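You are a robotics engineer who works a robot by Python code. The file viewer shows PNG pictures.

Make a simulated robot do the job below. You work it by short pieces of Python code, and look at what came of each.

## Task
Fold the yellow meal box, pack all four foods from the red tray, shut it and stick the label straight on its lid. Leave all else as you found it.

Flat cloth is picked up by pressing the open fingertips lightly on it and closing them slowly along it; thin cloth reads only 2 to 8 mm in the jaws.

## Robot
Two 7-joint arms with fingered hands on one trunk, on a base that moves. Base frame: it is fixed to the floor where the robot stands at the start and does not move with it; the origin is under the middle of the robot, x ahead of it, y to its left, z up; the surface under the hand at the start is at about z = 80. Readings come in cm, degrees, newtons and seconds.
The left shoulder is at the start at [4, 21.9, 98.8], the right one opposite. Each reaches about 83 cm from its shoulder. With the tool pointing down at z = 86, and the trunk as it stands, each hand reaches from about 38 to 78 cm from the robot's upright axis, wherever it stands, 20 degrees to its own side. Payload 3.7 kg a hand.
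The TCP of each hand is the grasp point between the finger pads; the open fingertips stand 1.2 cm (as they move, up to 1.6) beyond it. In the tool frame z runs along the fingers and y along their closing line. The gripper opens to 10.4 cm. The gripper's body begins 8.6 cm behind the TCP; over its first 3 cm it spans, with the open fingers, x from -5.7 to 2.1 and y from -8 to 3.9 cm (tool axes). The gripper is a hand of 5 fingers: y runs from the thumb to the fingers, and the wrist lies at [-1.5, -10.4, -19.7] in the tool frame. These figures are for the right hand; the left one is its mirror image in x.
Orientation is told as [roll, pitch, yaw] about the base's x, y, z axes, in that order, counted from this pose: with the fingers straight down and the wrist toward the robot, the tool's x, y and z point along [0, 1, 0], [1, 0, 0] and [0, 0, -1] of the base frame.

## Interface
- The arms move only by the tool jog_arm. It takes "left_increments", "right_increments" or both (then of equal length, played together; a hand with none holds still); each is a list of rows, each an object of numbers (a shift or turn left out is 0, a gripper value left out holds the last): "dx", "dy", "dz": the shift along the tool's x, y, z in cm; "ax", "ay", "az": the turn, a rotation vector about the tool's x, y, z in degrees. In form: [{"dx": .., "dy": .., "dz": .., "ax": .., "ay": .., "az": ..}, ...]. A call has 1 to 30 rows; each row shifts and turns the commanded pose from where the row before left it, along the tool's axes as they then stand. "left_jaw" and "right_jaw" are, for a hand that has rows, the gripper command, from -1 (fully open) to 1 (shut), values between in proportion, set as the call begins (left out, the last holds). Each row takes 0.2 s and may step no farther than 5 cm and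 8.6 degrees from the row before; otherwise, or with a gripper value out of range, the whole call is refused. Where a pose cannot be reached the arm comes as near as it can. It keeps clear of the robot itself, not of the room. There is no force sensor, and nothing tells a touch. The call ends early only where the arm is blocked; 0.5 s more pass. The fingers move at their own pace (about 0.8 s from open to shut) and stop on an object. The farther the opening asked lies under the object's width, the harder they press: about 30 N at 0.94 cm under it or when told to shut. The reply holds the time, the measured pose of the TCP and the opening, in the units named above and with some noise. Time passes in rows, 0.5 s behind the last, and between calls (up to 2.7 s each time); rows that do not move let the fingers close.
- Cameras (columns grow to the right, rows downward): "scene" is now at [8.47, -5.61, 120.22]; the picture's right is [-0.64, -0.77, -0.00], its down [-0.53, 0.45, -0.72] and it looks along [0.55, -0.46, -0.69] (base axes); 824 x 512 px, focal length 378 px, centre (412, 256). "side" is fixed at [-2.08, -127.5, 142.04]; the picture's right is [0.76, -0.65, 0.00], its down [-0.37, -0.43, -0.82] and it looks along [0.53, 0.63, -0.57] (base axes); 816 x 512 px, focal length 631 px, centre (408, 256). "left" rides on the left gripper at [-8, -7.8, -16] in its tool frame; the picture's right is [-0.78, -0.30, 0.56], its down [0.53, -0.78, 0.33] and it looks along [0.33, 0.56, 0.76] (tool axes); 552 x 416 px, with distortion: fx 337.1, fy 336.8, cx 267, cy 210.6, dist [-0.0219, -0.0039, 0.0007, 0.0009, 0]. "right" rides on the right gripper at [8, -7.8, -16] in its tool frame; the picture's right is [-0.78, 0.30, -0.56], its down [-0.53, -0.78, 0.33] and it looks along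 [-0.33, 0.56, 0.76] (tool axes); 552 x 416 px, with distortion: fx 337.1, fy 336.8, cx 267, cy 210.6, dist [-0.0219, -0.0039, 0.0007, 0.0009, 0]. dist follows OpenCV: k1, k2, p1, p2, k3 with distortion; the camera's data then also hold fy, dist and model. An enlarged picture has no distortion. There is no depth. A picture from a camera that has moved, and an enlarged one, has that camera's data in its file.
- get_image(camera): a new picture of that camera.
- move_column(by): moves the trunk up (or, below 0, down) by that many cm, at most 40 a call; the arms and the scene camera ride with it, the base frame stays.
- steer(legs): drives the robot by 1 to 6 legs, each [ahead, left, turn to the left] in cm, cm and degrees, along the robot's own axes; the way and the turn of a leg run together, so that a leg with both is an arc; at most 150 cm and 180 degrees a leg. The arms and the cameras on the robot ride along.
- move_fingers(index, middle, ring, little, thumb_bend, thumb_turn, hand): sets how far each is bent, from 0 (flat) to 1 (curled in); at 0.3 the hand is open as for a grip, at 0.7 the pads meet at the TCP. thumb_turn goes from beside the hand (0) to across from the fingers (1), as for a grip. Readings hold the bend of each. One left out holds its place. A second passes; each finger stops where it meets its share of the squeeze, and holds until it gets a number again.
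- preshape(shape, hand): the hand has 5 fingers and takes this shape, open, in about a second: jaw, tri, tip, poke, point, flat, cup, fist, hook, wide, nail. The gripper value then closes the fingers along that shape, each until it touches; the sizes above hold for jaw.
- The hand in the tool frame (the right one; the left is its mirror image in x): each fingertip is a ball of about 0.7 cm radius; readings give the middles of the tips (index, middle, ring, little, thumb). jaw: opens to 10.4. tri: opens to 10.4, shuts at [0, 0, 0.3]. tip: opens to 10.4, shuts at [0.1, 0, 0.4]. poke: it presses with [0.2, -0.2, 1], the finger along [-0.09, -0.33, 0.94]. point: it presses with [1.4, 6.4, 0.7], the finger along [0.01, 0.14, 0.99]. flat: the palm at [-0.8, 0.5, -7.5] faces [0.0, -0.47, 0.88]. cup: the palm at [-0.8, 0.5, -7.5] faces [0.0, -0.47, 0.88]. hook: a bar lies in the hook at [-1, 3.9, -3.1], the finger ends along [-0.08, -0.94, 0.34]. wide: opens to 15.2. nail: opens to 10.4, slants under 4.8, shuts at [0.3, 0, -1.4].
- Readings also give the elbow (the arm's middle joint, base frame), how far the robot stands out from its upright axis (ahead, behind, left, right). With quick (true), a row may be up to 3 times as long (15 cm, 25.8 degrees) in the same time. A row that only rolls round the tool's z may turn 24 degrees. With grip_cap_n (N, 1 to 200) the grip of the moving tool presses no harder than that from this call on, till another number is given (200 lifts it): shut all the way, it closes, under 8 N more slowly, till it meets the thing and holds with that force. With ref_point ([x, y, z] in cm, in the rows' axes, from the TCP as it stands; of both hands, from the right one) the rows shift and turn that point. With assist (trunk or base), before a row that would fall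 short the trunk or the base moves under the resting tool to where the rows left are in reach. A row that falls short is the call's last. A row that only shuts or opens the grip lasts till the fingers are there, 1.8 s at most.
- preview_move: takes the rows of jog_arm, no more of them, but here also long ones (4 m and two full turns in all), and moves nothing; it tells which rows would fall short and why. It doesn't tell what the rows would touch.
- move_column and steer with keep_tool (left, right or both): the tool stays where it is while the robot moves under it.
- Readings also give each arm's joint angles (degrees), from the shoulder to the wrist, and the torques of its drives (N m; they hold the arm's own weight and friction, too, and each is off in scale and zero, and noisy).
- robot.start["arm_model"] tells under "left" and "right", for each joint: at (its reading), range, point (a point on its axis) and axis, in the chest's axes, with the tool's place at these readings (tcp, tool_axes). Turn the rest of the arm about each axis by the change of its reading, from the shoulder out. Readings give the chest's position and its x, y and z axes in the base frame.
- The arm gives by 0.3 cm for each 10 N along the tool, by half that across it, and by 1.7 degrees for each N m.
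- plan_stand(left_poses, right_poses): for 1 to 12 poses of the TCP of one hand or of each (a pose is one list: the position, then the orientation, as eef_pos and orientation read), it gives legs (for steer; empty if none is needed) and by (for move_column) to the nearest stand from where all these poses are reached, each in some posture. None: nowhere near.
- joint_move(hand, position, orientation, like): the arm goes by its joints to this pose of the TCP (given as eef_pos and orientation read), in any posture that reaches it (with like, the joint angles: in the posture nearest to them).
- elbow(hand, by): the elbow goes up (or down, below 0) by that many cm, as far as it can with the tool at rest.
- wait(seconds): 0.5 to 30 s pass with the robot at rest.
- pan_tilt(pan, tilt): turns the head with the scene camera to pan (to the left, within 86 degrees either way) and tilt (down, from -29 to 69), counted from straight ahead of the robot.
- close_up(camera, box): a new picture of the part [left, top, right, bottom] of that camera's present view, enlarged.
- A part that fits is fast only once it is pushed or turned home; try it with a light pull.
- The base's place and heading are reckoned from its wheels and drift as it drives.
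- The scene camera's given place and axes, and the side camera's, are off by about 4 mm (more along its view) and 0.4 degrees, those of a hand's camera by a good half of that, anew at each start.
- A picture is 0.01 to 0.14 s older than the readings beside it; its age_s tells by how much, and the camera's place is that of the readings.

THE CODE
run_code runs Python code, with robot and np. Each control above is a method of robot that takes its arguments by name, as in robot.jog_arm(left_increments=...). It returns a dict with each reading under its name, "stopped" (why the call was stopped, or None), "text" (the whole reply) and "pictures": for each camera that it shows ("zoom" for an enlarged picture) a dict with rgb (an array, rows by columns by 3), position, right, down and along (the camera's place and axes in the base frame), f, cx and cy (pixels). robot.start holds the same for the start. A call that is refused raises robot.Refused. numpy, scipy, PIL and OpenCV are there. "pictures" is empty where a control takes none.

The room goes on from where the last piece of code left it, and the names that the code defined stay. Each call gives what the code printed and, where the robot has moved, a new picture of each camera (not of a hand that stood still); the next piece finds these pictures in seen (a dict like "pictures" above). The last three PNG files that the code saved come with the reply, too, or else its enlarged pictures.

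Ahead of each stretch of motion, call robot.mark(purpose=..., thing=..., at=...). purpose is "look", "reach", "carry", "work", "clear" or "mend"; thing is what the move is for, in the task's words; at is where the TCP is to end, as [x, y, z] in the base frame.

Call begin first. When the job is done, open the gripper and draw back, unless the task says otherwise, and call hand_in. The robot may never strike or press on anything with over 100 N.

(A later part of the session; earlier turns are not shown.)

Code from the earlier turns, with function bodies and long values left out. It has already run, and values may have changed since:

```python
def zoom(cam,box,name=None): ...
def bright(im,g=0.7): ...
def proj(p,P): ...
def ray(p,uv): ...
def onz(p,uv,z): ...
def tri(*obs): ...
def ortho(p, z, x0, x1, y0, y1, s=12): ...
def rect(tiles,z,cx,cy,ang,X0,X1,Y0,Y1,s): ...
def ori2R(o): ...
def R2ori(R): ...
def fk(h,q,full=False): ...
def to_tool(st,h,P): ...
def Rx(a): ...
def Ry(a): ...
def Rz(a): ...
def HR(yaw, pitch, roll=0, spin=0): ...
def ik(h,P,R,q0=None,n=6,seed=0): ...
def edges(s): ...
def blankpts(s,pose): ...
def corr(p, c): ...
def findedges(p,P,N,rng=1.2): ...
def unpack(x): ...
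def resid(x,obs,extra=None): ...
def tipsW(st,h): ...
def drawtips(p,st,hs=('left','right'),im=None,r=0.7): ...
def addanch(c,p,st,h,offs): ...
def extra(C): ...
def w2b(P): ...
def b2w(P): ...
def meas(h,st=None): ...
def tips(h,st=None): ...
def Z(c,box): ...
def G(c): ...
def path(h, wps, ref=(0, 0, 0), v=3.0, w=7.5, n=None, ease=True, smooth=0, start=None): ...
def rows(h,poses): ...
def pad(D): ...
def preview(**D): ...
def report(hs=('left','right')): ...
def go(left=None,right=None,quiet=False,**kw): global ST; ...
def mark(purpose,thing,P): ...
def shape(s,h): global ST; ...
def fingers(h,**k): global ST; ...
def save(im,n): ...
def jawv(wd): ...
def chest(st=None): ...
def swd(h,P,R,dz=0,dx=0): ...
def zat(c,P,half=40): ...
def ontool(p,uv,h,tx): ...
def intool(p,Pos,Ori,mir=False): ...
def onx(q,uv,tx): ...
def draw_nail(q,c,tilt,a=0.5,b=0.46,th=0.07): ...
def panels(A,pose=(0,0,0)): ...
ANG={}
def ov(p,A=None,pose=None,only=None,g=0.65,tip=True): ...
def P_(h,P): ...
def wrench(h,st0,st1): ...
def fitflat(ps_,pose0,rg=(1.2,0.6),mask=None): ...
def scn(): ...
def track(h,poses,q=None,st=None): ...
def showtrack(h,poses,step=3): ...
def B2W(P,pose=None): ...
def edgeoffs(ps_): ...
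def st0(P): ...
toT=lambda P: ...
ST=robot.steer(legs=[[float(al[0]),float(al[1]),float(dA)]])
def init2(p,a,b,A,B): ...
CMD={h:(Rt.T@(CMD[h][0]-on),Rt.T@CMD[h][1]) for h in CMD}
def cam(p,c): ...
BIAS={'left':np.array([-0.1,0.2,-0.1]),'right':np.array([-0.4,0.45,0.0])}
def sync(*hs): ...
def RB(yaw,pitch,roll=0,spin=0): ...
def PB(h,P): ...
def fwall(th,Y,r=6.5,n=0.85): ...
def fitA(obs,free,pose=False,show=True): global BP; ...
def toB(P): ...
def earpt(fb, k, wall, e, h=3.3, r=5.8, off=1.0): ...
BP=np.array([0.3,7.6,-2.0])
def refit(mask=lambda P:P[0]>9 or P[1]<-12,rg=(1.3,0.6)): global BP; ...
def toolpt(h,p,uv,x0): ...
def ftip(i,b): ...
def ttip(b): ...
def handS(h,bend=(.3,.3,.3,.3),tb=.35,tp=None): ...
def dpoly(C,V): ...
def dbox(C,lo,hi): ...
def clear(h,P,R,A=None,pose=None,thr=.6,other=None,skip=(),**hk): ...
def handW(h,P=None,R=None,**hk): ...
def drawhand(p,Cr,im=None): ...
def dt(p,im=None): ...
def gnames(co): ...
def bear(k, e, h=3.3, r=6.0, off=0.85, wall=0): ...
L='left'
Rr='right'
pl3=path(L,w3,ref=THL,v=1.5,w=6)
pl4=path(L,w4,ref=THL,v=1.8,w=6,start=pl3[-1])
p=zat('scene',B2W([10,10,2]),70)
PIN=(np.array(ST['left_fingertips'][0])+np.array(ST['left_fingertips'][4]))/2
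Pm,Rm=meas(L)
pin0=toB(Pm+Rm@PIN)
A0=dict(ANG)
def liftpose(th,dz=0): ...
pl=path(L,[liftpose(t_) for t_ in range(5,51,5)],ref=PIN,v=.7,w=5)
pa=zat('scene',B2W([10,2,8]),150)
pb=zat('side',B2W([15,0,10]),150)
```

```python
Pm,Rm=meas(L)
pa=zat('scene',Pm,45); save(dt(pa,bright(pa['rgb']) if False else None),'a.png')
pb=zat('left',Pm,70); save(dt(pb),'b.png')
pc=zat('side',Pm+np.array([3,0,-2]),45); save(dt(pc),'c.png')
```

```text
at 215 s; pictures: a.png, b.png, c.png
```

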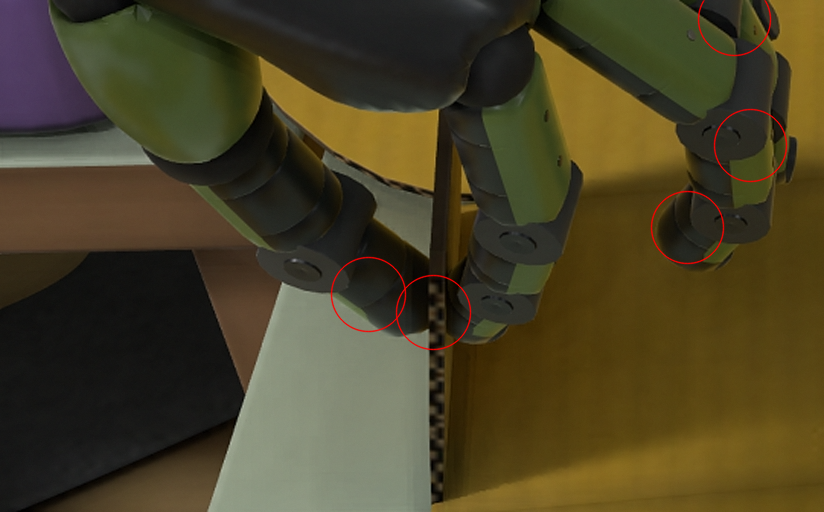

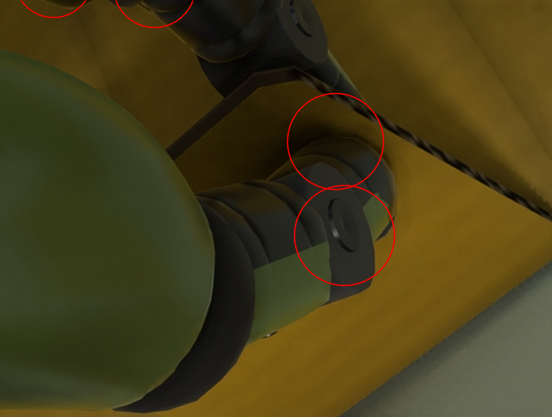

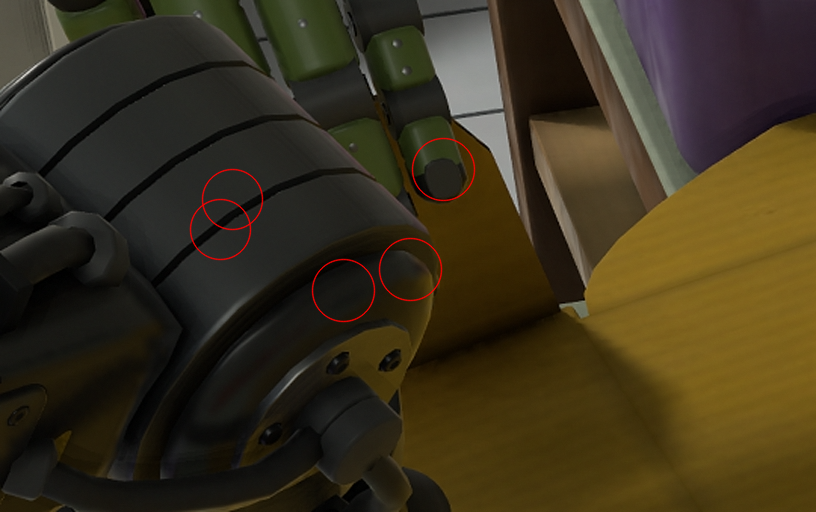

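```python
r_=robot.wait(seconds=.5); ST.update(r_); report()
print(ST['left_fingertips'],ST['left_bend'])
refit(mask=lambda P:(P[1]>13 and P[0]<8 and abs(P[1])>13) or (P[1]<-13 and P[0]<8),rg=(3.0,1.0)); print(BP)
ANG['b']=15
pa=zat('scene',B2W([3,3,0]),200); save(ov(pa),'a.png')
pb=zat('side',B2W([15,0,3]),150); save(ov(pb),'b.png')
```

```text
left tcp [ 5.29 19.66  6.2 ] err [0.22 0.05 0.61] [-0.5 -0.4 -0.1] w 0.0 q [74.0, 41.5, -65.0, 73.8, 98.4, -72.8, -67.3] elb [-24.  42.  22.]
    tips [[4.63, 18.76, 5.65], [6.4, 14.77, 5.81], [7.85, 13.64, 6.57], [8.92, 13.73, 8.78], [4.76, 19.85, 5.8]] tq [9.06, 1.87, 2.71, 1.48, 0.41, -1.29, 0.28]
right tcp [ 1.09 -4.98  1.02] err [0.14 0.51 1.05] [ 0.3 -0.4 -0.2] w 8.69 q [84.4, 24.6, -94.0, 67.3, 118.9, -58.9, -58.6] elb [-21. -34.  25.]
    tips [[1.18, 0.73, 0.81], [1.89, -5.46, 5.7], [3.56, -5.7, 6.6], [4.66, -5.89, 7.25], [0.93, -10.94, 1.03]] tq [13.34, 0.79, -0.11, 0.16, -1.31, -0.37, -0.2]
[[-0.75, 0.94, 0.32], [1.1, 4.89, 0.39], [2.72, 5.96, -0.06], [4.29, 5.74, -1.93], [-0.62, -0.16, 0.27]] [0.69, 0.38, 0.3, 0.3, 0.78, 0.99]
fit [-2.5   7.82  5.26] 61 0.033
[-2.5   7.82  5.26]
at 222 s; pictures: scene, right, side, a.png, b.png
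```

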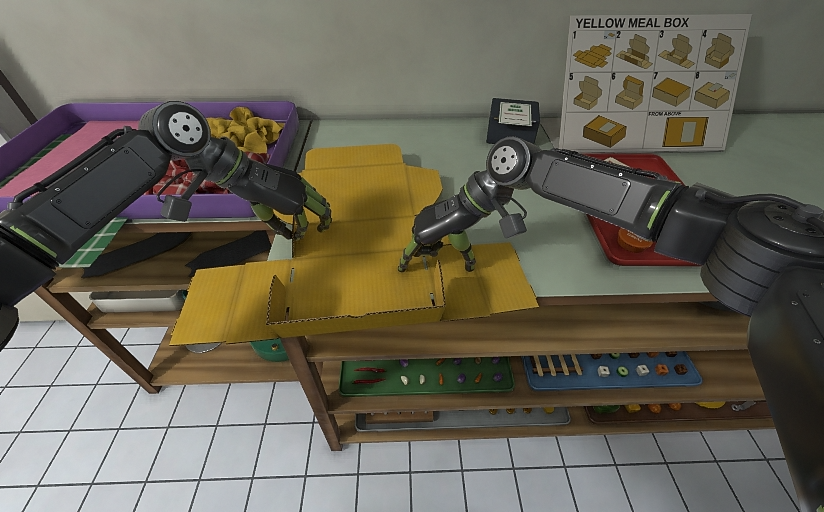

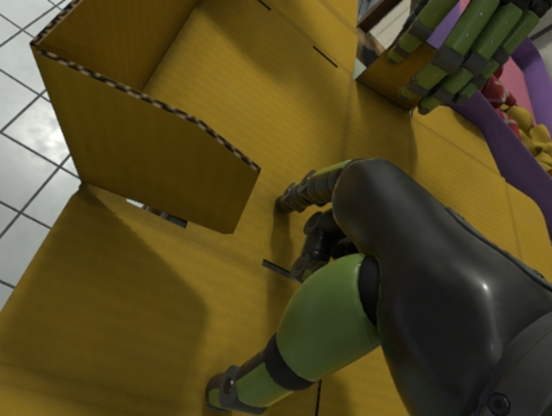

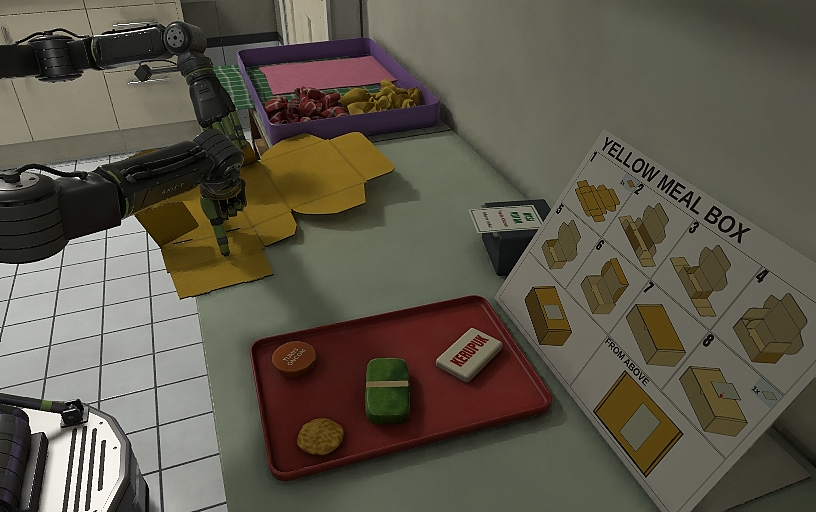

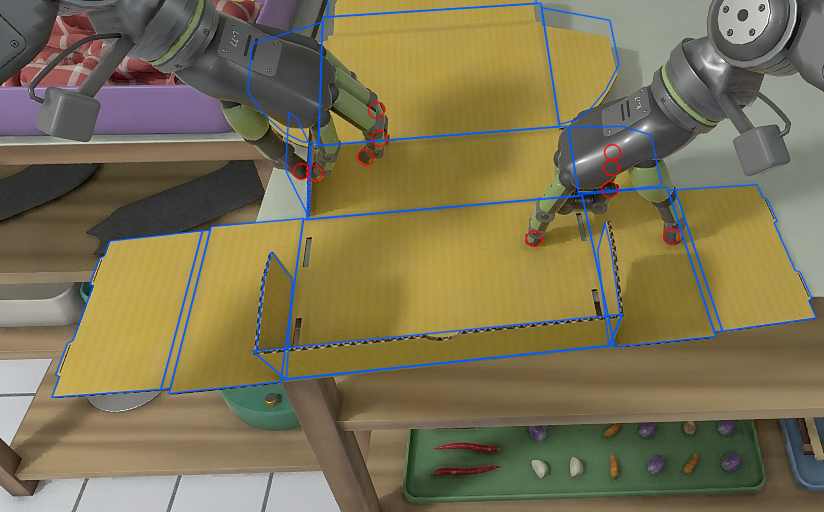

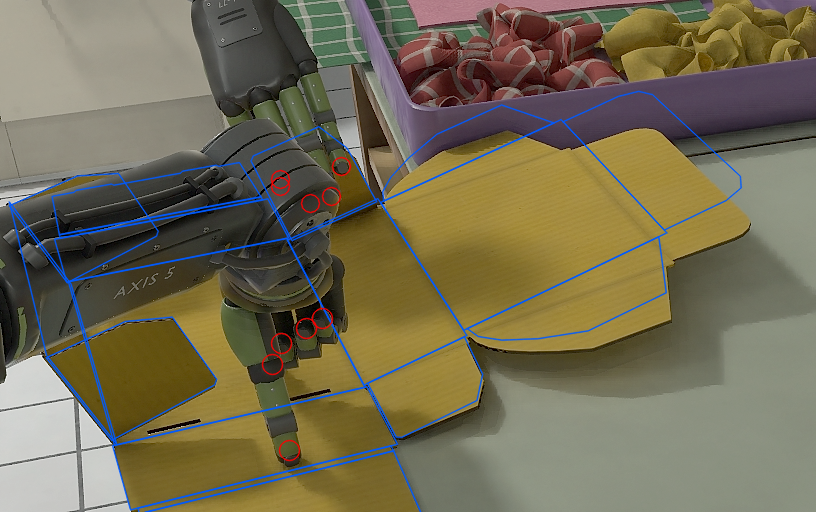

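```python
Pm,Rm=meas(L); PIN=np.array([-.68,.4,.3]); pin1=toB(Pm+Rm@PIN); print(pin1, toB(CMD[L][0]+CMD[L][1]@PIN+BIAS[L]))
ANG['b']=14; ANG['lid']=-6
rad=np.hypot(pin1[0]-8.2,pin1[2]-.14); ph0=np.degrees(np.arctan2(pin1[2]-.14,pin1[0]-8.2)); print(rad,ph0)
def liftpose(th,pre=.6,dx=0,yw=0):
    ph=np.radians(ph0+th-14); r1=rad-pre
    return (PB(L,[8.2+r1*np.cos(ph)+dx,np.interp(th,[14,40],[pin1[1],11.8]),.14+r1*np.sin(ph)]),RB(-90+yw+np.interp(th,[14,45],[-6.6,-2]),np.interp(th,[14,90],[-3.9,-7]),np.interp(th,[14,90],[13.6,10])))
pl=path(L,[liftpose(t_) for t_ in (20,26,32,38)],ref=PIN,v=.5,w=4)
mark('mend','back wall of the yellow meal box',pl[-1][0])
r_=go(left=pl)
print(ST['left_fingertips'])
refit(mask=lambda P:(P[1]>13 and P[0]<8 and abs(P[1])>13) or (P[1]<-13 and P[0]<8),rg=(2.0,.8))
ANG['b']=38
pa=zat('scene',B2W([8,3,4]),170); save(ov(pa),'a.png')
pb=zat('side',B2W([15,0,6]),150); save(ov(pb),'b.png')
```

```text
[ 8.23 10.77  5.72] [ 8.16 10.89  5.09]
5.582190407015679 89.74298218157489
left tcp [ 3.28 20.03  6.09] err [ 0.26 -0.26  0.9 ] [-0.8 -0.7  0.1] w 0.0 q [72.9, 45.3, -65.2, 81.1, 96.4, -71.1, -59.6] elb [-26.  43.  21.]
    tips [[2.84, 19.07, 5.65], [4.73, 15.24, 5.63], [6.27, 14.21, 6.36], [7.36, 14.34, 8.55], [2.76, 20.21, 5.81]] tq [6.95, 2.26, 1.58, 2.02, 0.42, -1.84, 0.43]
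[[-0.57, 0.96, 0.25], [1.1, 4.89, 0.39], [2.72, 5.96, -0.06], [4.29, 5.74, -1.93], [-0.56, -0.19, 0.17]]
fit [-2.8   7.74  6.2 ] 61 0.032
at 228 s; pictures: scene, left, side, a.png, b.png
```

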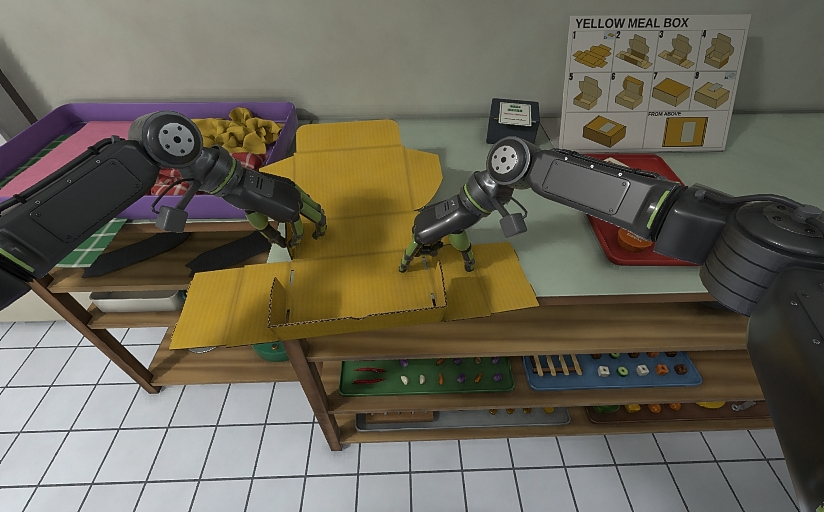

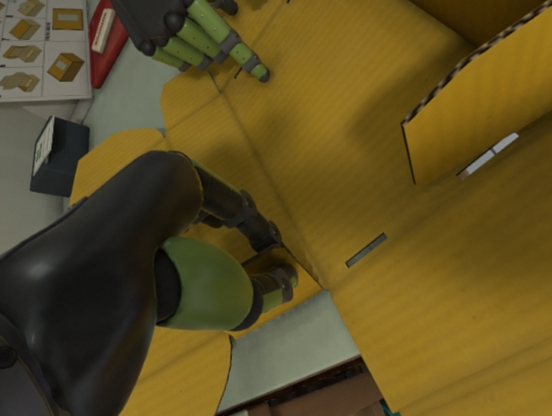

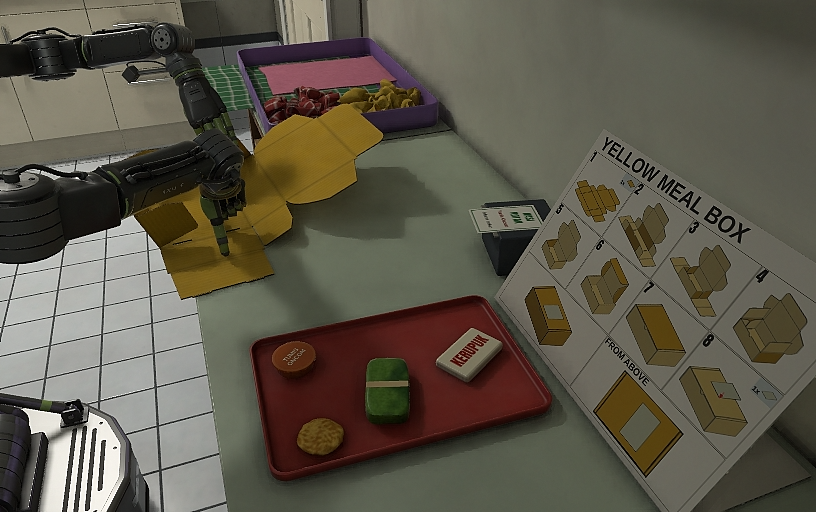

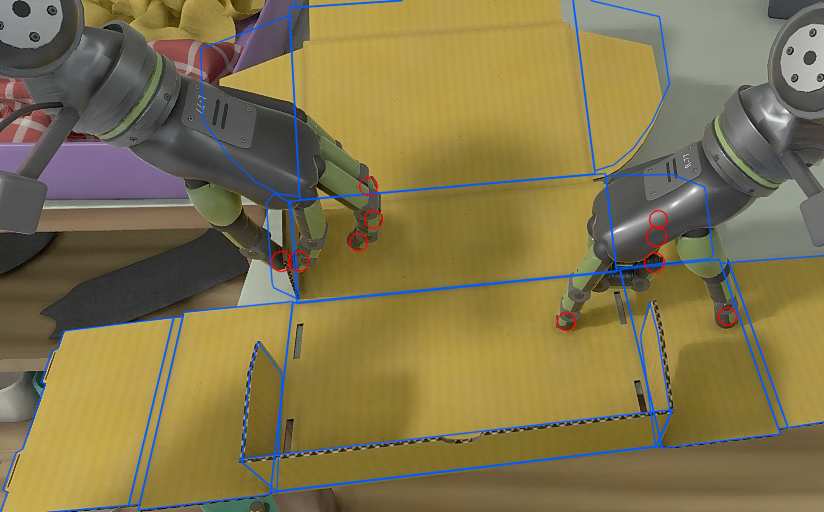

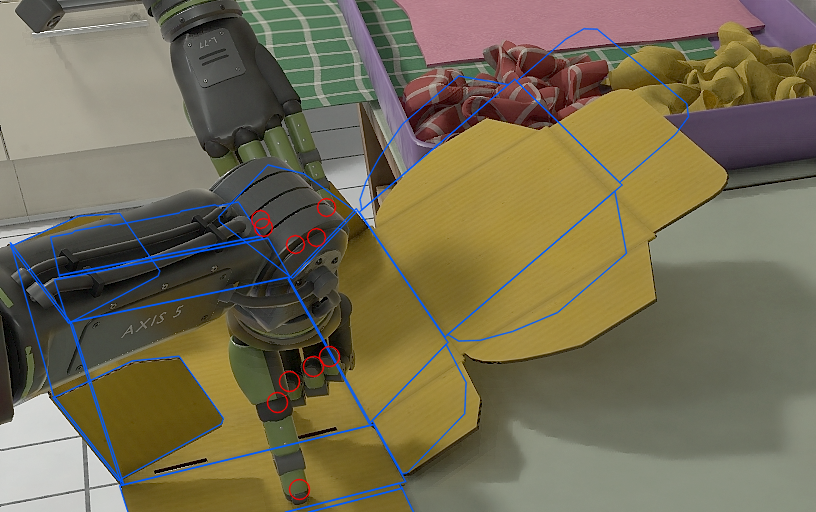

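```python
res=fitA([(pb,(479,427),'br',3,0),(pb,(473,387),'br',4,0),(pb,(654,298),'dr',5,0),(pb,(584,343),'dr',4,0),(pb,(648,241),'dr',6,0),(pb,(487,121),'dl',5,0),(pa,(653,46),'dr',5,0)],['b','lid'])
print(res,ANG)
Pm,Rm=meas(L); PIN=(np.array(ST['left_fingertips'][0])+np.array(ST['left_fingertips'][4]))/2; pin1=toB(Pm+Rm@PIN); print(PIN,pin1, toB(CMD[L][0]+CMD[L][1]@PIN+BIAS[L]))
pc=zat('left',Pm,70); save(ov(pc,only=['bl']),'c.png'); save(ov(pb),'b.png')
pd_=zat('scene',Pm,45); save(ov(pd_,only=['bl']),'a.png')
```

```text
{'b': 28.9, 'lid': -10.7} [-2.8   7.74  6.2 ] res 0.41
None {'f': 70.5, 'fl': 92, 'fr': np.float64(88.37439362790633), 'bl': 90, 'b': np.float64(28.903307647035547), 'lid': np.float64(-10.66197365058907)}
[-0.56  0.39  0.21] [ 6.85 11.23  5.73] [ 6.78 11.67  4.81]
at 232 s; pictures: c.png, b.png, a.png
```

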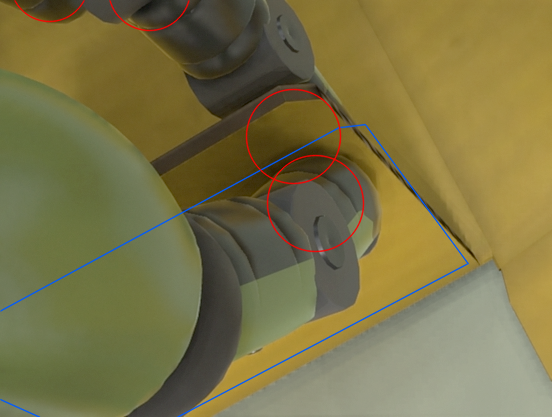

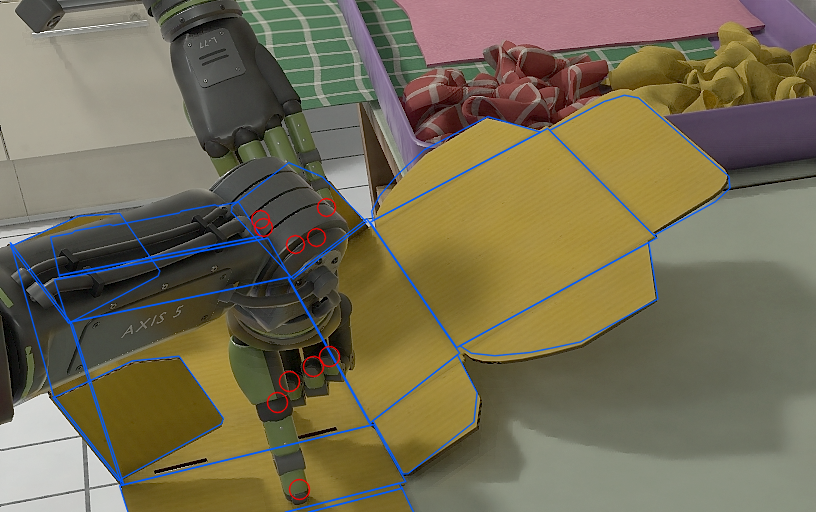

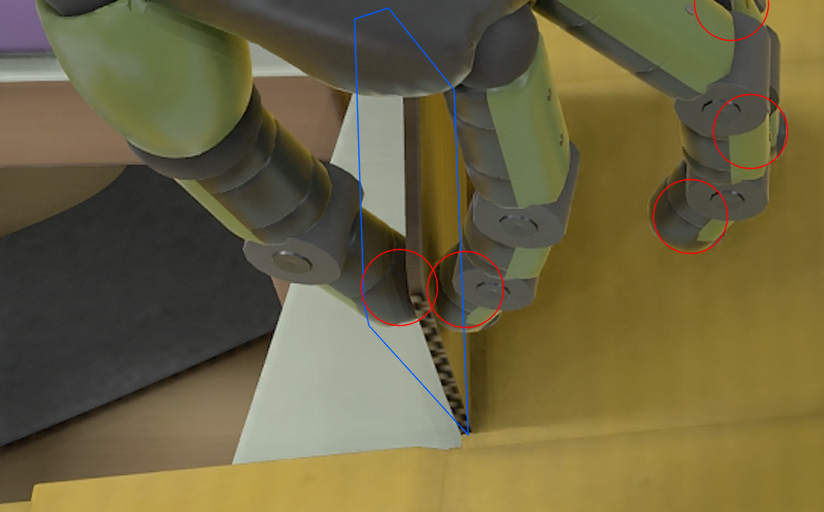

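```python
PIN=np.array([-.6,.35,.25])
rad=5.75; dph=74.7
def liftpose(th,pre=.6,dx=0):
    ph=np.radians(dph+th); r1=rad-pre
    return (PB(L,[8.2+r1*np.cos(ph)+dx,11.75,.14+r1*np.sin(ph)]),RB(-90+np.interp(th,[30,60],[-4,-2]),np.interp(th,[14,90],[-3.9,-6]),np.interp(th,[14,90],[13.6,10])))
pl=path(L,[liftpose(t_,pre=np.interp(t_,[38,68],[.8,.5])) for t_ in (38,44,50,56,62,68)],ref=PIN,v=.6,w=4)
mark('work','back wall of the yellow meal box',pl[-1][0])
r_=go(left=pl)
print(ST['left_fingertips'])
FM=lambda P:(P[1]>13 and P[0]<8 and abs(P[1])>13) or (P[1]<-13 and P[0]<8)
refit(mask=FM,rg=(2.0,.8))
ANG['b']=63
Pm,Rm=meas(L); print(toB(Pm+Rm@PIN))
pa=zat('scene',B2W([8,3,8]),170); save(ov(pa),'a.png')
pb=zat('side',B2W([12,0,12]),170); save(ov(pb),'b.png')
pd_=zat('scene',Pm,45); save(ov(pd_,only=['bl']),'c.png')
```

```text
left tcp [ 0.42 20.06  4.32] err [0.12 0.   0.59] [-0.5 -0.6 -0.4] w 0.0 q [70.9, 49.0, -67.4, 88.4, 95.2, -68.2, -53.9] elb [-27.  45.  22.]
    tips [[-0.0, 19.05, 3.82], [1.98, 15.32, 3.76], [3.57, 14.32, 4.44], [4.72, 14.46, 6.59], [-0.29, 20.27, 3.95]] tq [7.67, 1.54, 2.94, 1.0, 0.04, -0.48, 0.27]
[[-0.58, 1.01, 0.31], [1.1, 4.89, 0.39], [2.72, 5.96, -0.06], [4.29, 5.74, -1.93], [-0.75, -0.24, 0.25]]
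fit [-2.8   7.73  6.21] 61 0.033
[ 3.99 11.61  3.93]
at 239 s; pictures: scene, right, left, side, a.png, b.png, c.png
```

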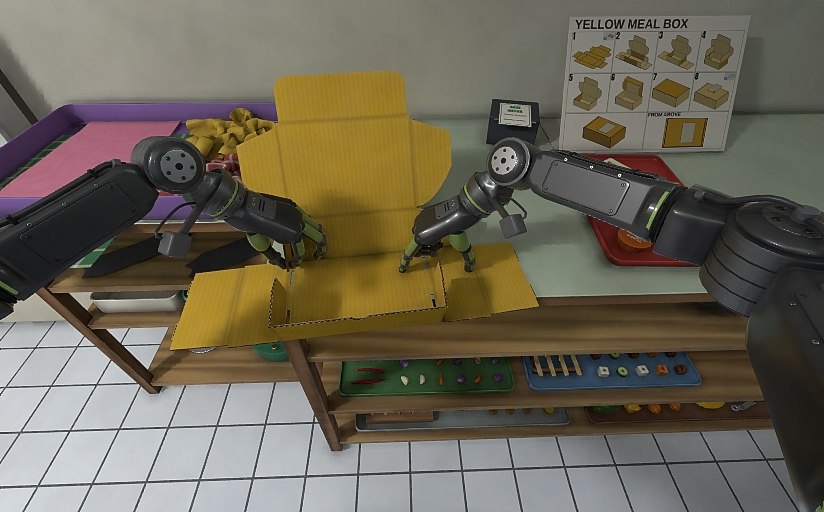

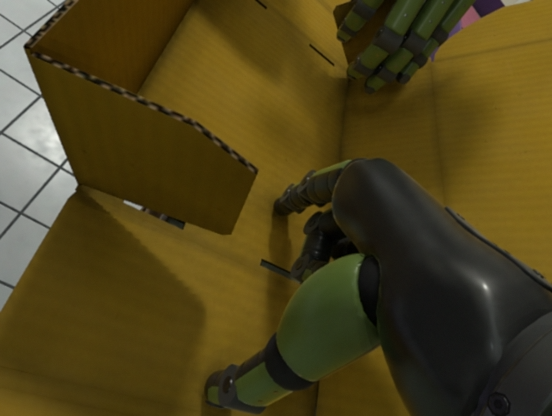

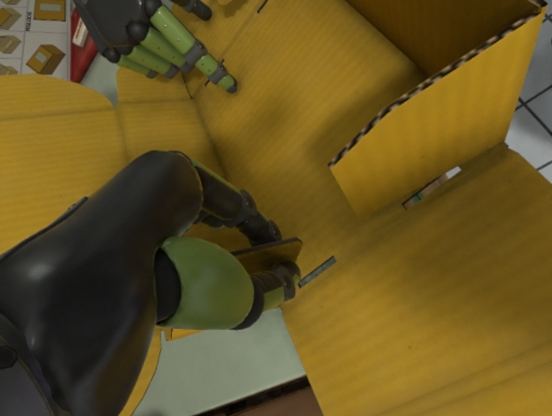

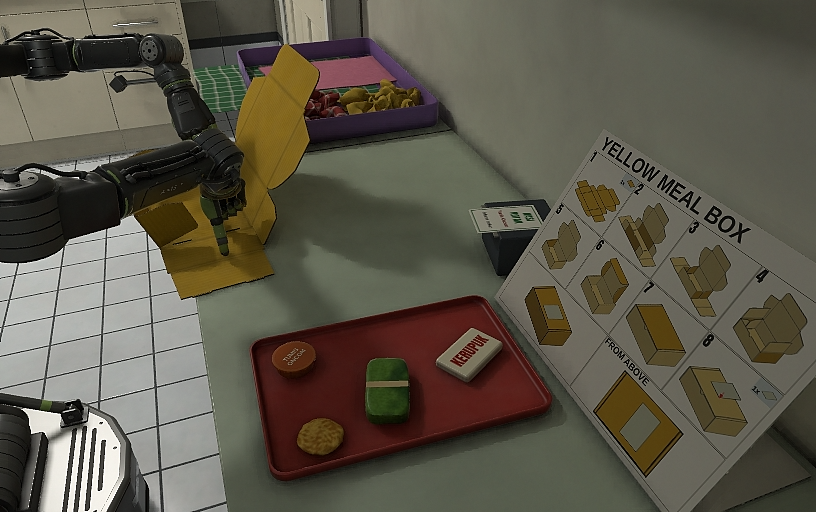

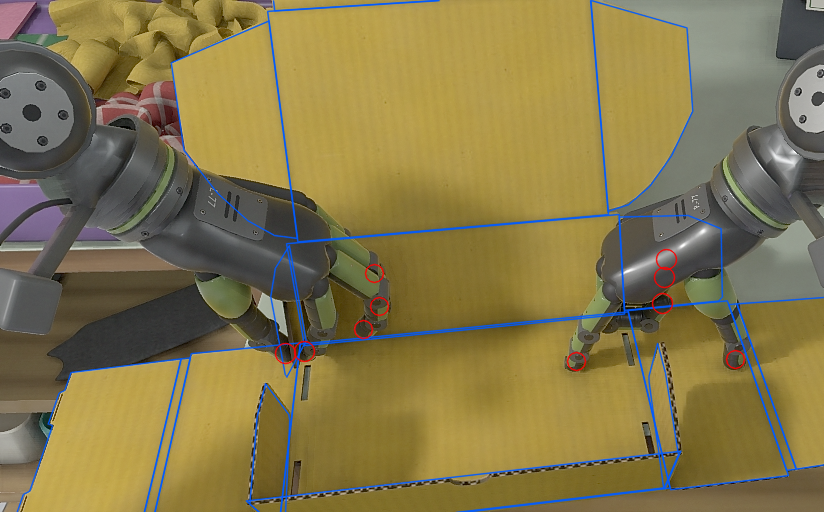

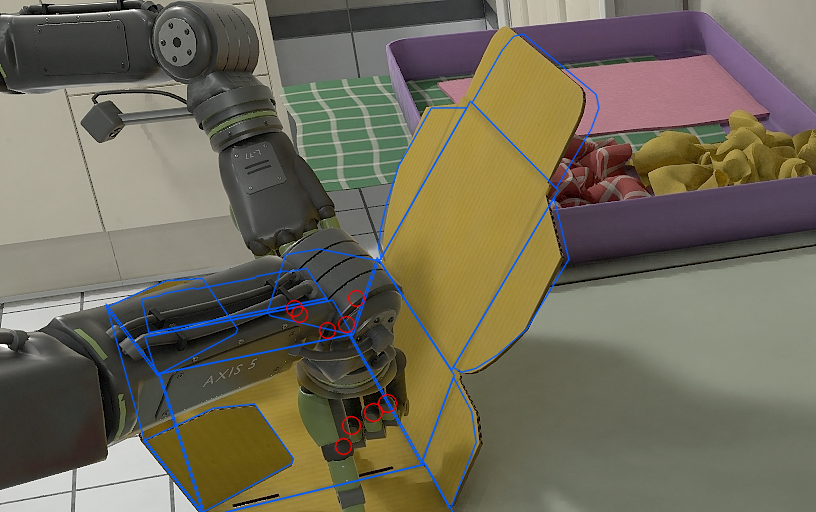

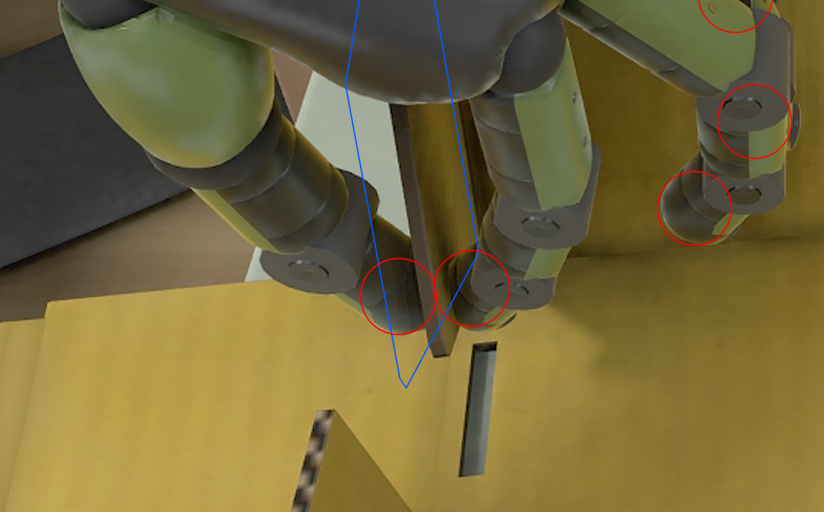

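```python
rad=5.66
def liftpose(th,pre=.4):
    ph=np.radians(dph+th); r1=rad-pre
    return (PB(L,[8.2+r1*np.cos(ph),11.8,.14+r1*np.sin(ph)]),RB(-91.5,np.interp(th,[68,92],[-5.4,-11.3]),np.interp(th,[68,92],[11,12])))
A0=dict(ANG); A0['b']=90; A0['lid']=-7
Pq,Rq=liftpose(90); print(clear(L,Pq+BIAS[L]-Rq@PIN,Rq,A0,tp=ST['left_fingertips'],thr=.7))
print(clear(Rr,*meas(Rr),A0,tp=ST['right_fingertips'],thr=1.2))
pl=path(L,[liftpose(t_,pre=np.interp(t_,[68,92],[.45,.15])) for t_ in (74,80,86,92,96)],ref=PIN,v=.55,w=4)
mark('work','back wall of the yellow meal box',pl[-1][0])
r_=go(left=pl)
print(ST['left_fingertips'])
refit(mask=FM,rg=(1.5,.8))
ANG['b']=90; ANG['lid']=-6
Pm,Rm=meas(L); print(toB(Pm+Rm@PIN),[toB(t_) for t_ in tips(L)])
pa=zat('scene',B2W([8,3,8]),190); save(ov(pa),'a.png')
pb=zat('side',B2W([8,0,14]),190); save(ov(pb),'b.png')
pd_=zat('scene',Pm,55); save(ov(pd_,only=['bl']),'c.png')
```

```text
{'base:indextip': 0.23, 'base:middletip': -0.21, 'base:ringtip': 0.36, 'base:thumbtip': 0.49, 'b:little': -0.26, 'b:littletip': -0.31, 'bl:index': 0.29, 'bl:indextip': -0.09, 'bl:thenar': 0.01, 'bl:thumb1': -0.08, 'bl:thumb': -0.24, 'bl:thumbtip': -0.37, 'lid:little': -0.07, 'sl:thumbtip': 0.49, 'table:indextip': 0.65, 'table:middletip': 0.21}
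{'base:index': 0.72, 'base:indextip': -0.28, 'b:little1': -0.25, 'b:little': 0.28, 'b:palm': 0.66, 'br:little1': -0.08, 'br:little': 0.28, 'br:palm': 0.82, 'lid:little1': -0.6, 'lid:palm': 0.05, 'dr:little1': -0.51, 'dr:palm': -0.12, 'sr:thumb': 0.5, 'sr:thumbtip': -0.11, 'or:thumb': 1.0, 'or:thumbtip': 0.56, 'ir:thumbtip': 1.15, 'table:index': 1.14, 'table:indextip': 0.14, 'table:thumb': 0.92, 'table:thumbtip': 0.31}
left tcp [-0.72 19.76  2.04] err [ 0.26 -0.17  0.56] [-0.6 -0.3 -0. ] w 0.0 q [70.4, 48.8, -70.7, 93.3, 87.1, -67.5, -46.3] elb [-27.  45.  21.]
    tips [[-1.27, 19.5, 1.75], [1.08, 15.25, 1.15], [2.64, 14.16, 1.6], [3.78, 14.12, 3.77], [-1.51, 20.91, 1.86]] tq [8.1, 2.22, 2.95, 1.05, 0.19, -0.84, 0.3]
[[-0.62, 0.24, 0.12], [1.19, 4.78, 0.29], [2.72, 5.96, -0.06], [4.29, 5.74, -1.93], [-0.71, -1.18, 0.25]]
fit [-2.8   7.73  6.21] 59 0.032
[ 2.84 11.45  1.61] [array([ 2.8 , 11.53,  1.75]), array([4.67, 7.05, 1.15]), array([6.11, 5.79, 1.6 ]), array([7.24, 5.64, 3.77]), array([ 2.71, 12.95,  1.86])]
at 246 s; pictures: scene, left, side, a.png, b.png, c.png
```

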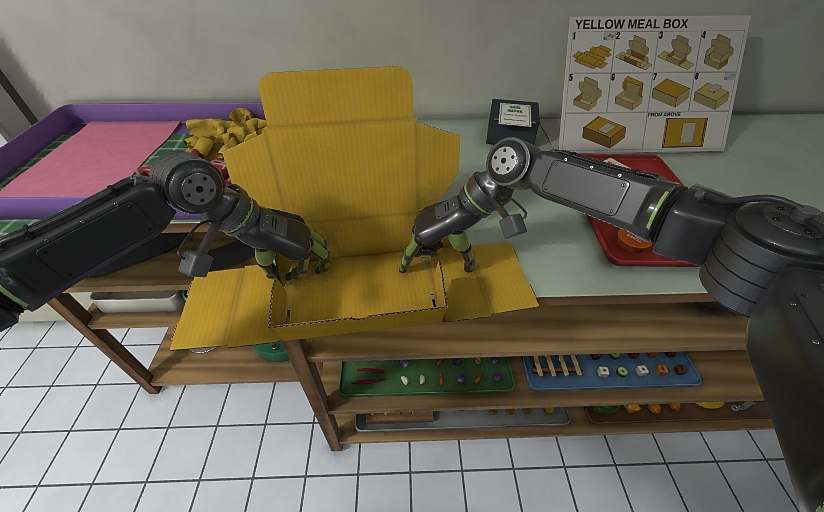

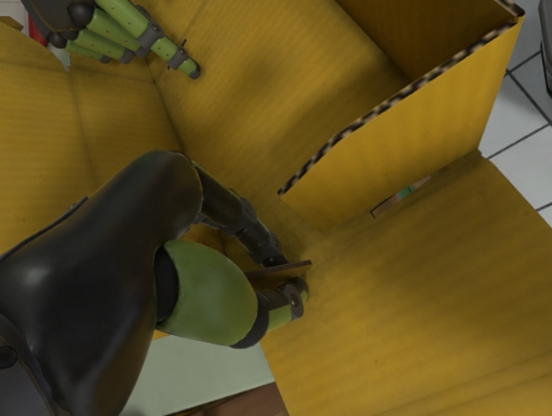

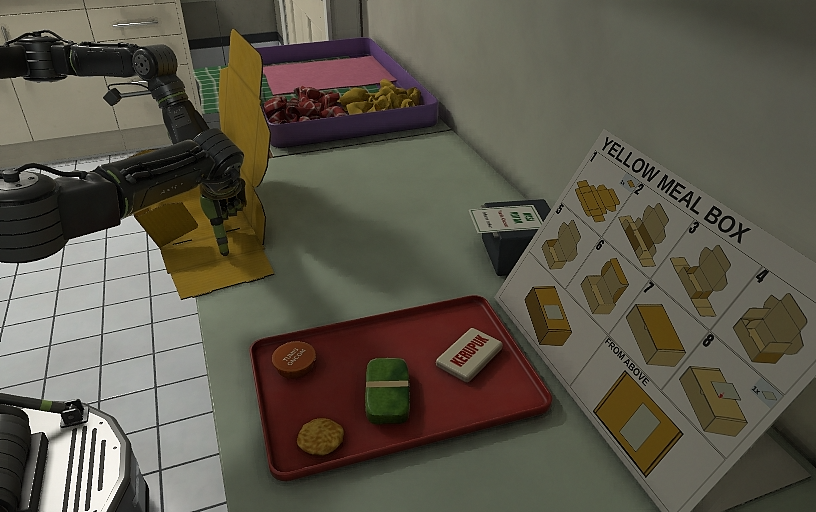

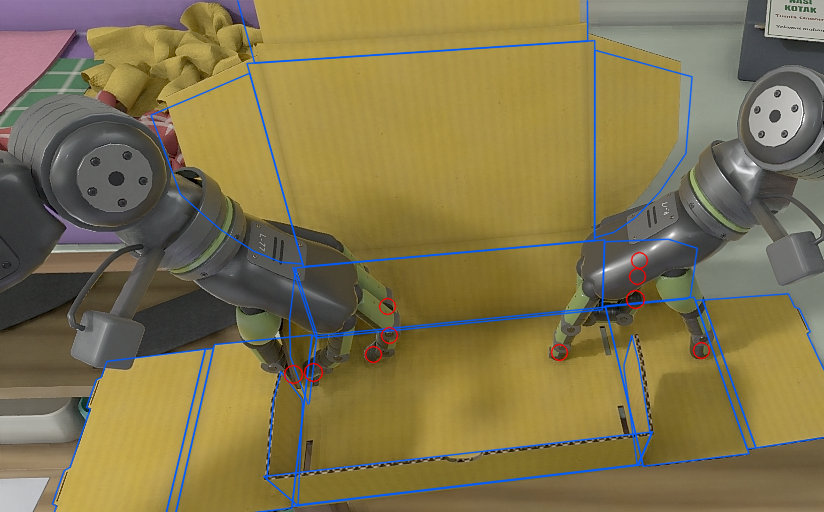

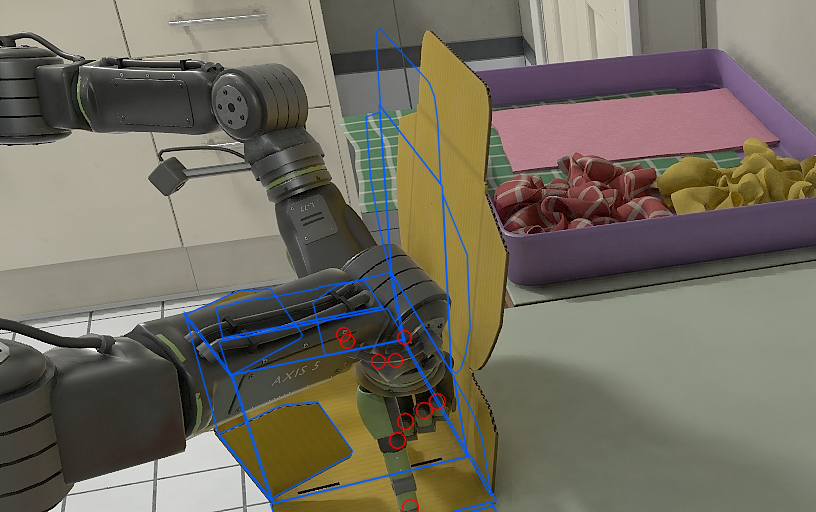

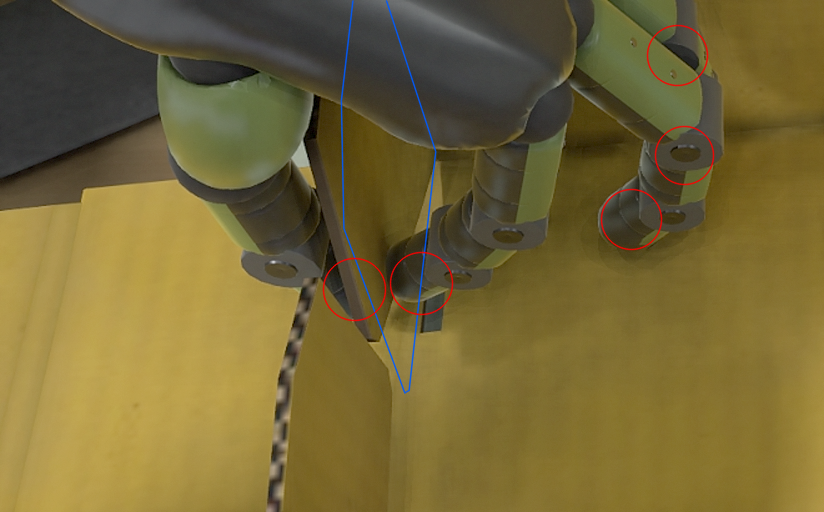

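```python
fitA([(pb,(497,419),'br',4,0),(pb,(496,453),'br',3,0),(pb,(508,240),'dr',5,0),(pb,(484,192),'dr',6,0),(pb,(399,115),'dl',5,0),(pa,(683,62),'dr',5,0),(pa,(162,110),'dl',5,0),(pb,(471,370),'b',1,0),(pd_,(372,340),'bl',1,0),(pd_,(313,140),'bl',3,0)],['b','lid','bl','br','dr'])
r_=robot.wait(seconds=.5); ST.update(r_); print(ST['left_fingertips'],[toB(t_) for t_ in tips(L)])
pc=zat('left',Pm,60); save(ov(pc,only=['bl']),'c.png'); save(ov(pb),'b.png')
pd_=zat('scene',Pm,55); save(ov(pd_,only=['bl']),'a.png')
```

```text
{'b': 78.6, 'lid': -0.8, 'bl': 86.6, 'br': 0.5, 'dr': -1.7} [-2.8   7.73  6.21] res 1.39
[[-0.57, 0.17, 0.11], [0.98, 4.78, 0.51], [2.72, 5.96, -0.06], [4.29, 5.74, -1.93], [-0.75, -1.17, 0.15]] [array([ 2.94, 11.62,  2.01]), array([4.61, 7.11, 1.16]), array([6.2 , 5.81, 1.88]), array([7.32, 5.67, 4.06]), array([ 2.75, 12.95,  2.17])]
at 251 s; pictures: scene, side, c.png, b.png, a.png
```

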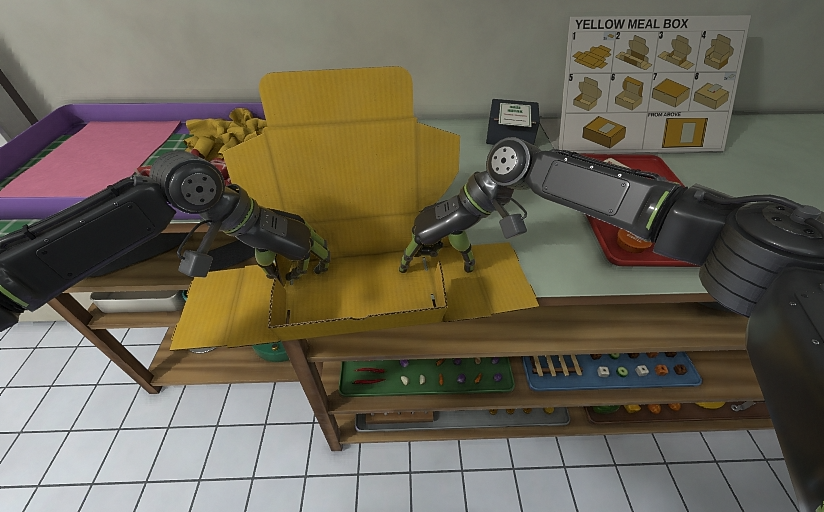

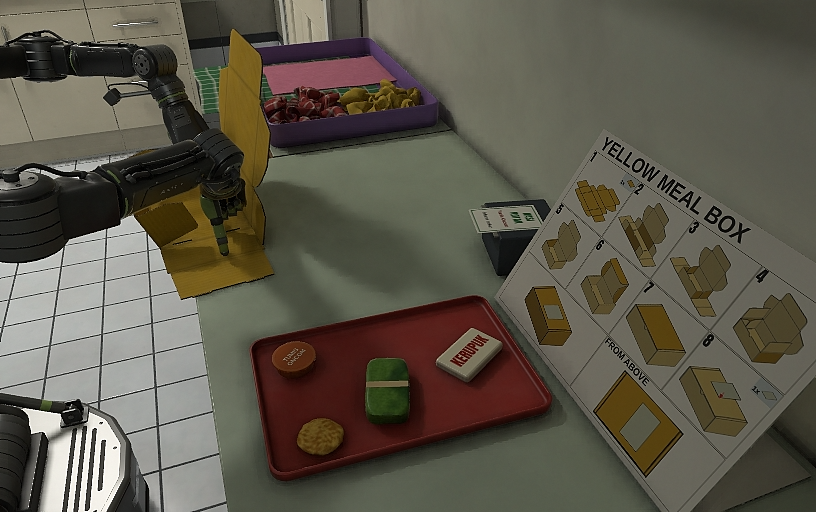

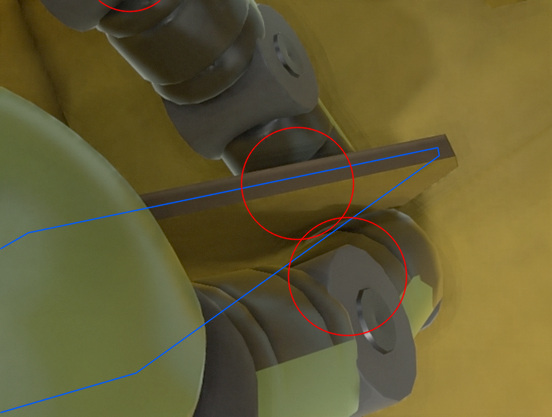

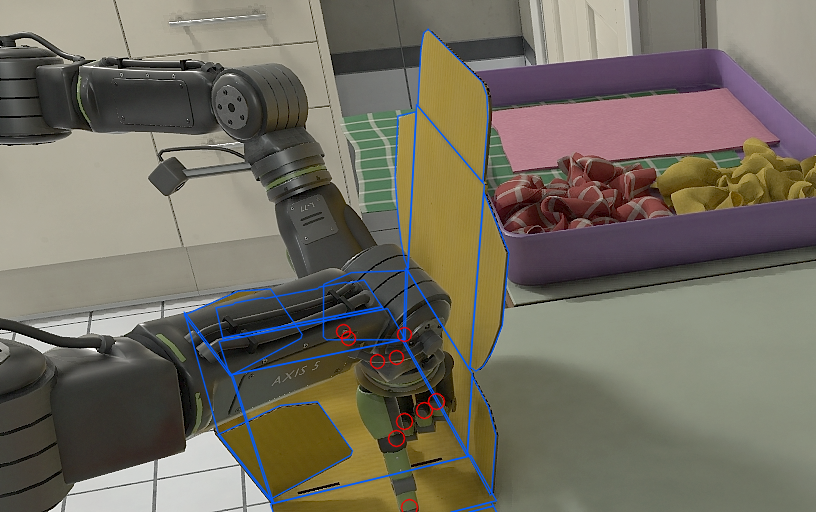

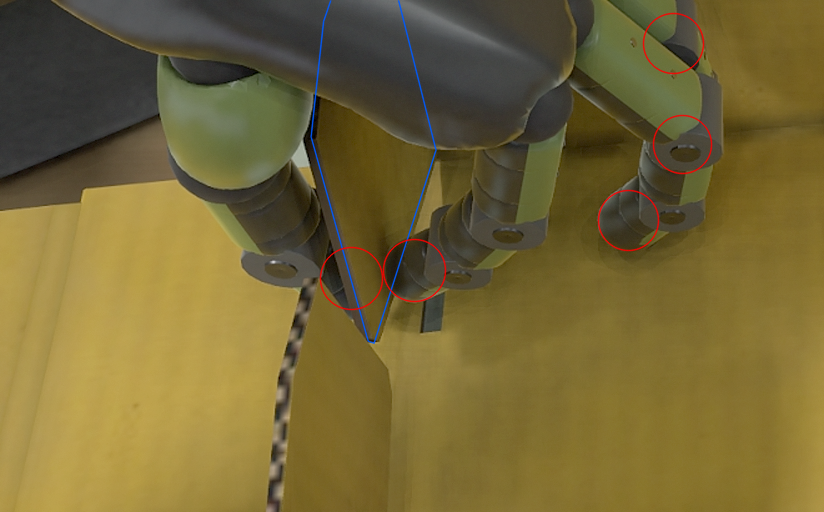

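```python
A0=dict(ANG); oL=handW(L)
print(toB(CMD[Rr][0]))
pr=path(Rr,[(PB(Rr,[2.3,-13.4,2.5]),RB(84,0,2)),(PB(Rr,[2.2,-17,6.5]),RB(80,0,4)),(PB(Rr,[2.2,-23,10]),RB(66,2,3)),(PB(Rr,[3.5,-26.5,11]),RB(52,4,0))],v=2.5,w=6)
for P_i,R_i in pr: print(toB(P_i),clear(Rr,P_i,R_i,A0,tp=ST['right_fingertips'],thr=.8))
showtrack(Rr,pr,3)
```

```text
[  2.3  -13.55  -0.03]
[  2.25 -13.5    1.12] {'base:index': 0.77, 'base:indextip': -0.22, 'sr:thumb': 0.54, 'sr:thumbtip': -0.07, 'or:thumbtip': 0.31, 'table:indextip': 0.2, 'table:thumbtip': 0.35}
[  2.18 -14.16   3.15] {}
[  2.13 -15.7    4.86] {}
[  2.1 -17.3   6.5] {}
[  2.1  -19.29   7.67] {}
[  2.1  -21.29   8.83] {}
[  2.15 -23.2    9.9 ] {}
[  2.65 -24.54  10.28] {}
[  3.15 -25.87  10.66] {}
[  3.4  -26.54  10.85] {}
0 [ 84.  24. -94.  66. 120. -61. -60.] elb [-21. -33.  25.] wr [  3. -16.  21.] e 0.0 swd 53.5
3 [ 89.  29. -92.  66. 123. -67. -56.] elb [-22. -35.  28.] wr [  3. -20.  26.] e 0.0 swd 53.3
6 [ 93.  40. -93.  74. 121. -62. -46.] elb [-25. -40.  29.] wr [  1. -26.  29.] e 0.0 swd 51.1
9 [ 95.  46. -95.  80. 115. -53. -34.] elb [-27. -43.  30.] wr [ -1. -29.  30.] e 0.0 swd 49.4
9 [ 95.  46. -95.  80. 115. -53. -34.] elb [-27. -43.  30.] wr [ -1. -29.  30.] e 0.0 swd 49.4
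at 251 s; pictures: none, as the robot has not moved
```

```python
pl=path(L,[(CMD[L][0]+np.array([0,0,-.6]),CMD[L][1])],n=2)
mark('reach','back-right ear of the yellow meal box',pr[-1][0])
r_=go(left=pl,right=pr)
r_=fingers(Rr,index=.55,middle=.55,ring=.55,little=.55,thumb_turn=0.,thumb_bend=.6)
print([toB(t_) for t_ in tips(L)])
pd_=zat('scene',meas(L)[0],55); save(ov(pd_,only=['bl']),'a.png')
pb=zat('side',B2W([6,-10,10]),150); save(ov(pb),'b.png')
```

```text
left tcp [-0.73 19.66  1.82] err [ 0.25 -0.27  0.94] [-1.4 -0.7 -0.4] w 0.0 q [70.1, 49.2, -70.2, 93.5, 87.6, -67.1, -46.9] elb [-27.  45.  21.]
    tips [[-1.44, 19.57, 1.53], [0.86, 15.27, 1.16], [2.6, 14.03, 1.48], [3.73, 14.02, 3.66], [-1.98, 20.83, 1.61]] tq [4.05, 1.83, 0.25, 0.71, -0.05, -1.66, 0.38]
right tcp [  3.36 -18.07  10.79] err [-0.09  0.21 -0.06] [0.1 0.3 0.1] w 10.04 q [96.8, 45.7, -96.6, 80.4, 115.9, -53.1, -32.7] elb [-28. -43.  30.]
    tips [[6.25, -13.31, 10.9], [3.7, -19.17, 15.42], [4.99, -20.27, 16.29], [5.83, -21.04, 16.91], [0.16, -23.1, 10.25]] tq [23.11, -1.83, 5.99, -0.01, 0.06, 0.73, 0.03]
right [0.39, 0.75, 0.77, 0.79, 0.53, 0.72] [[0.55, 4.18, 0.64], [-1.02, 1.26, -1.76], [-2.67, 0.77, -2.72], [-3.92, 0.26, -3.68], [4.29, -2.23, -0.26]]
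[array([ 2.63, 11.62,  1.53]), array([4.45, 7.09, 1.16]), array([6.05, 5.68, 1.48]), array([7.17, 5.54, 3.66]), array([ 2.24, 12.93,  1.61])]
at 256 s; pictures: scene, right, left, side, a.png, b.png
```

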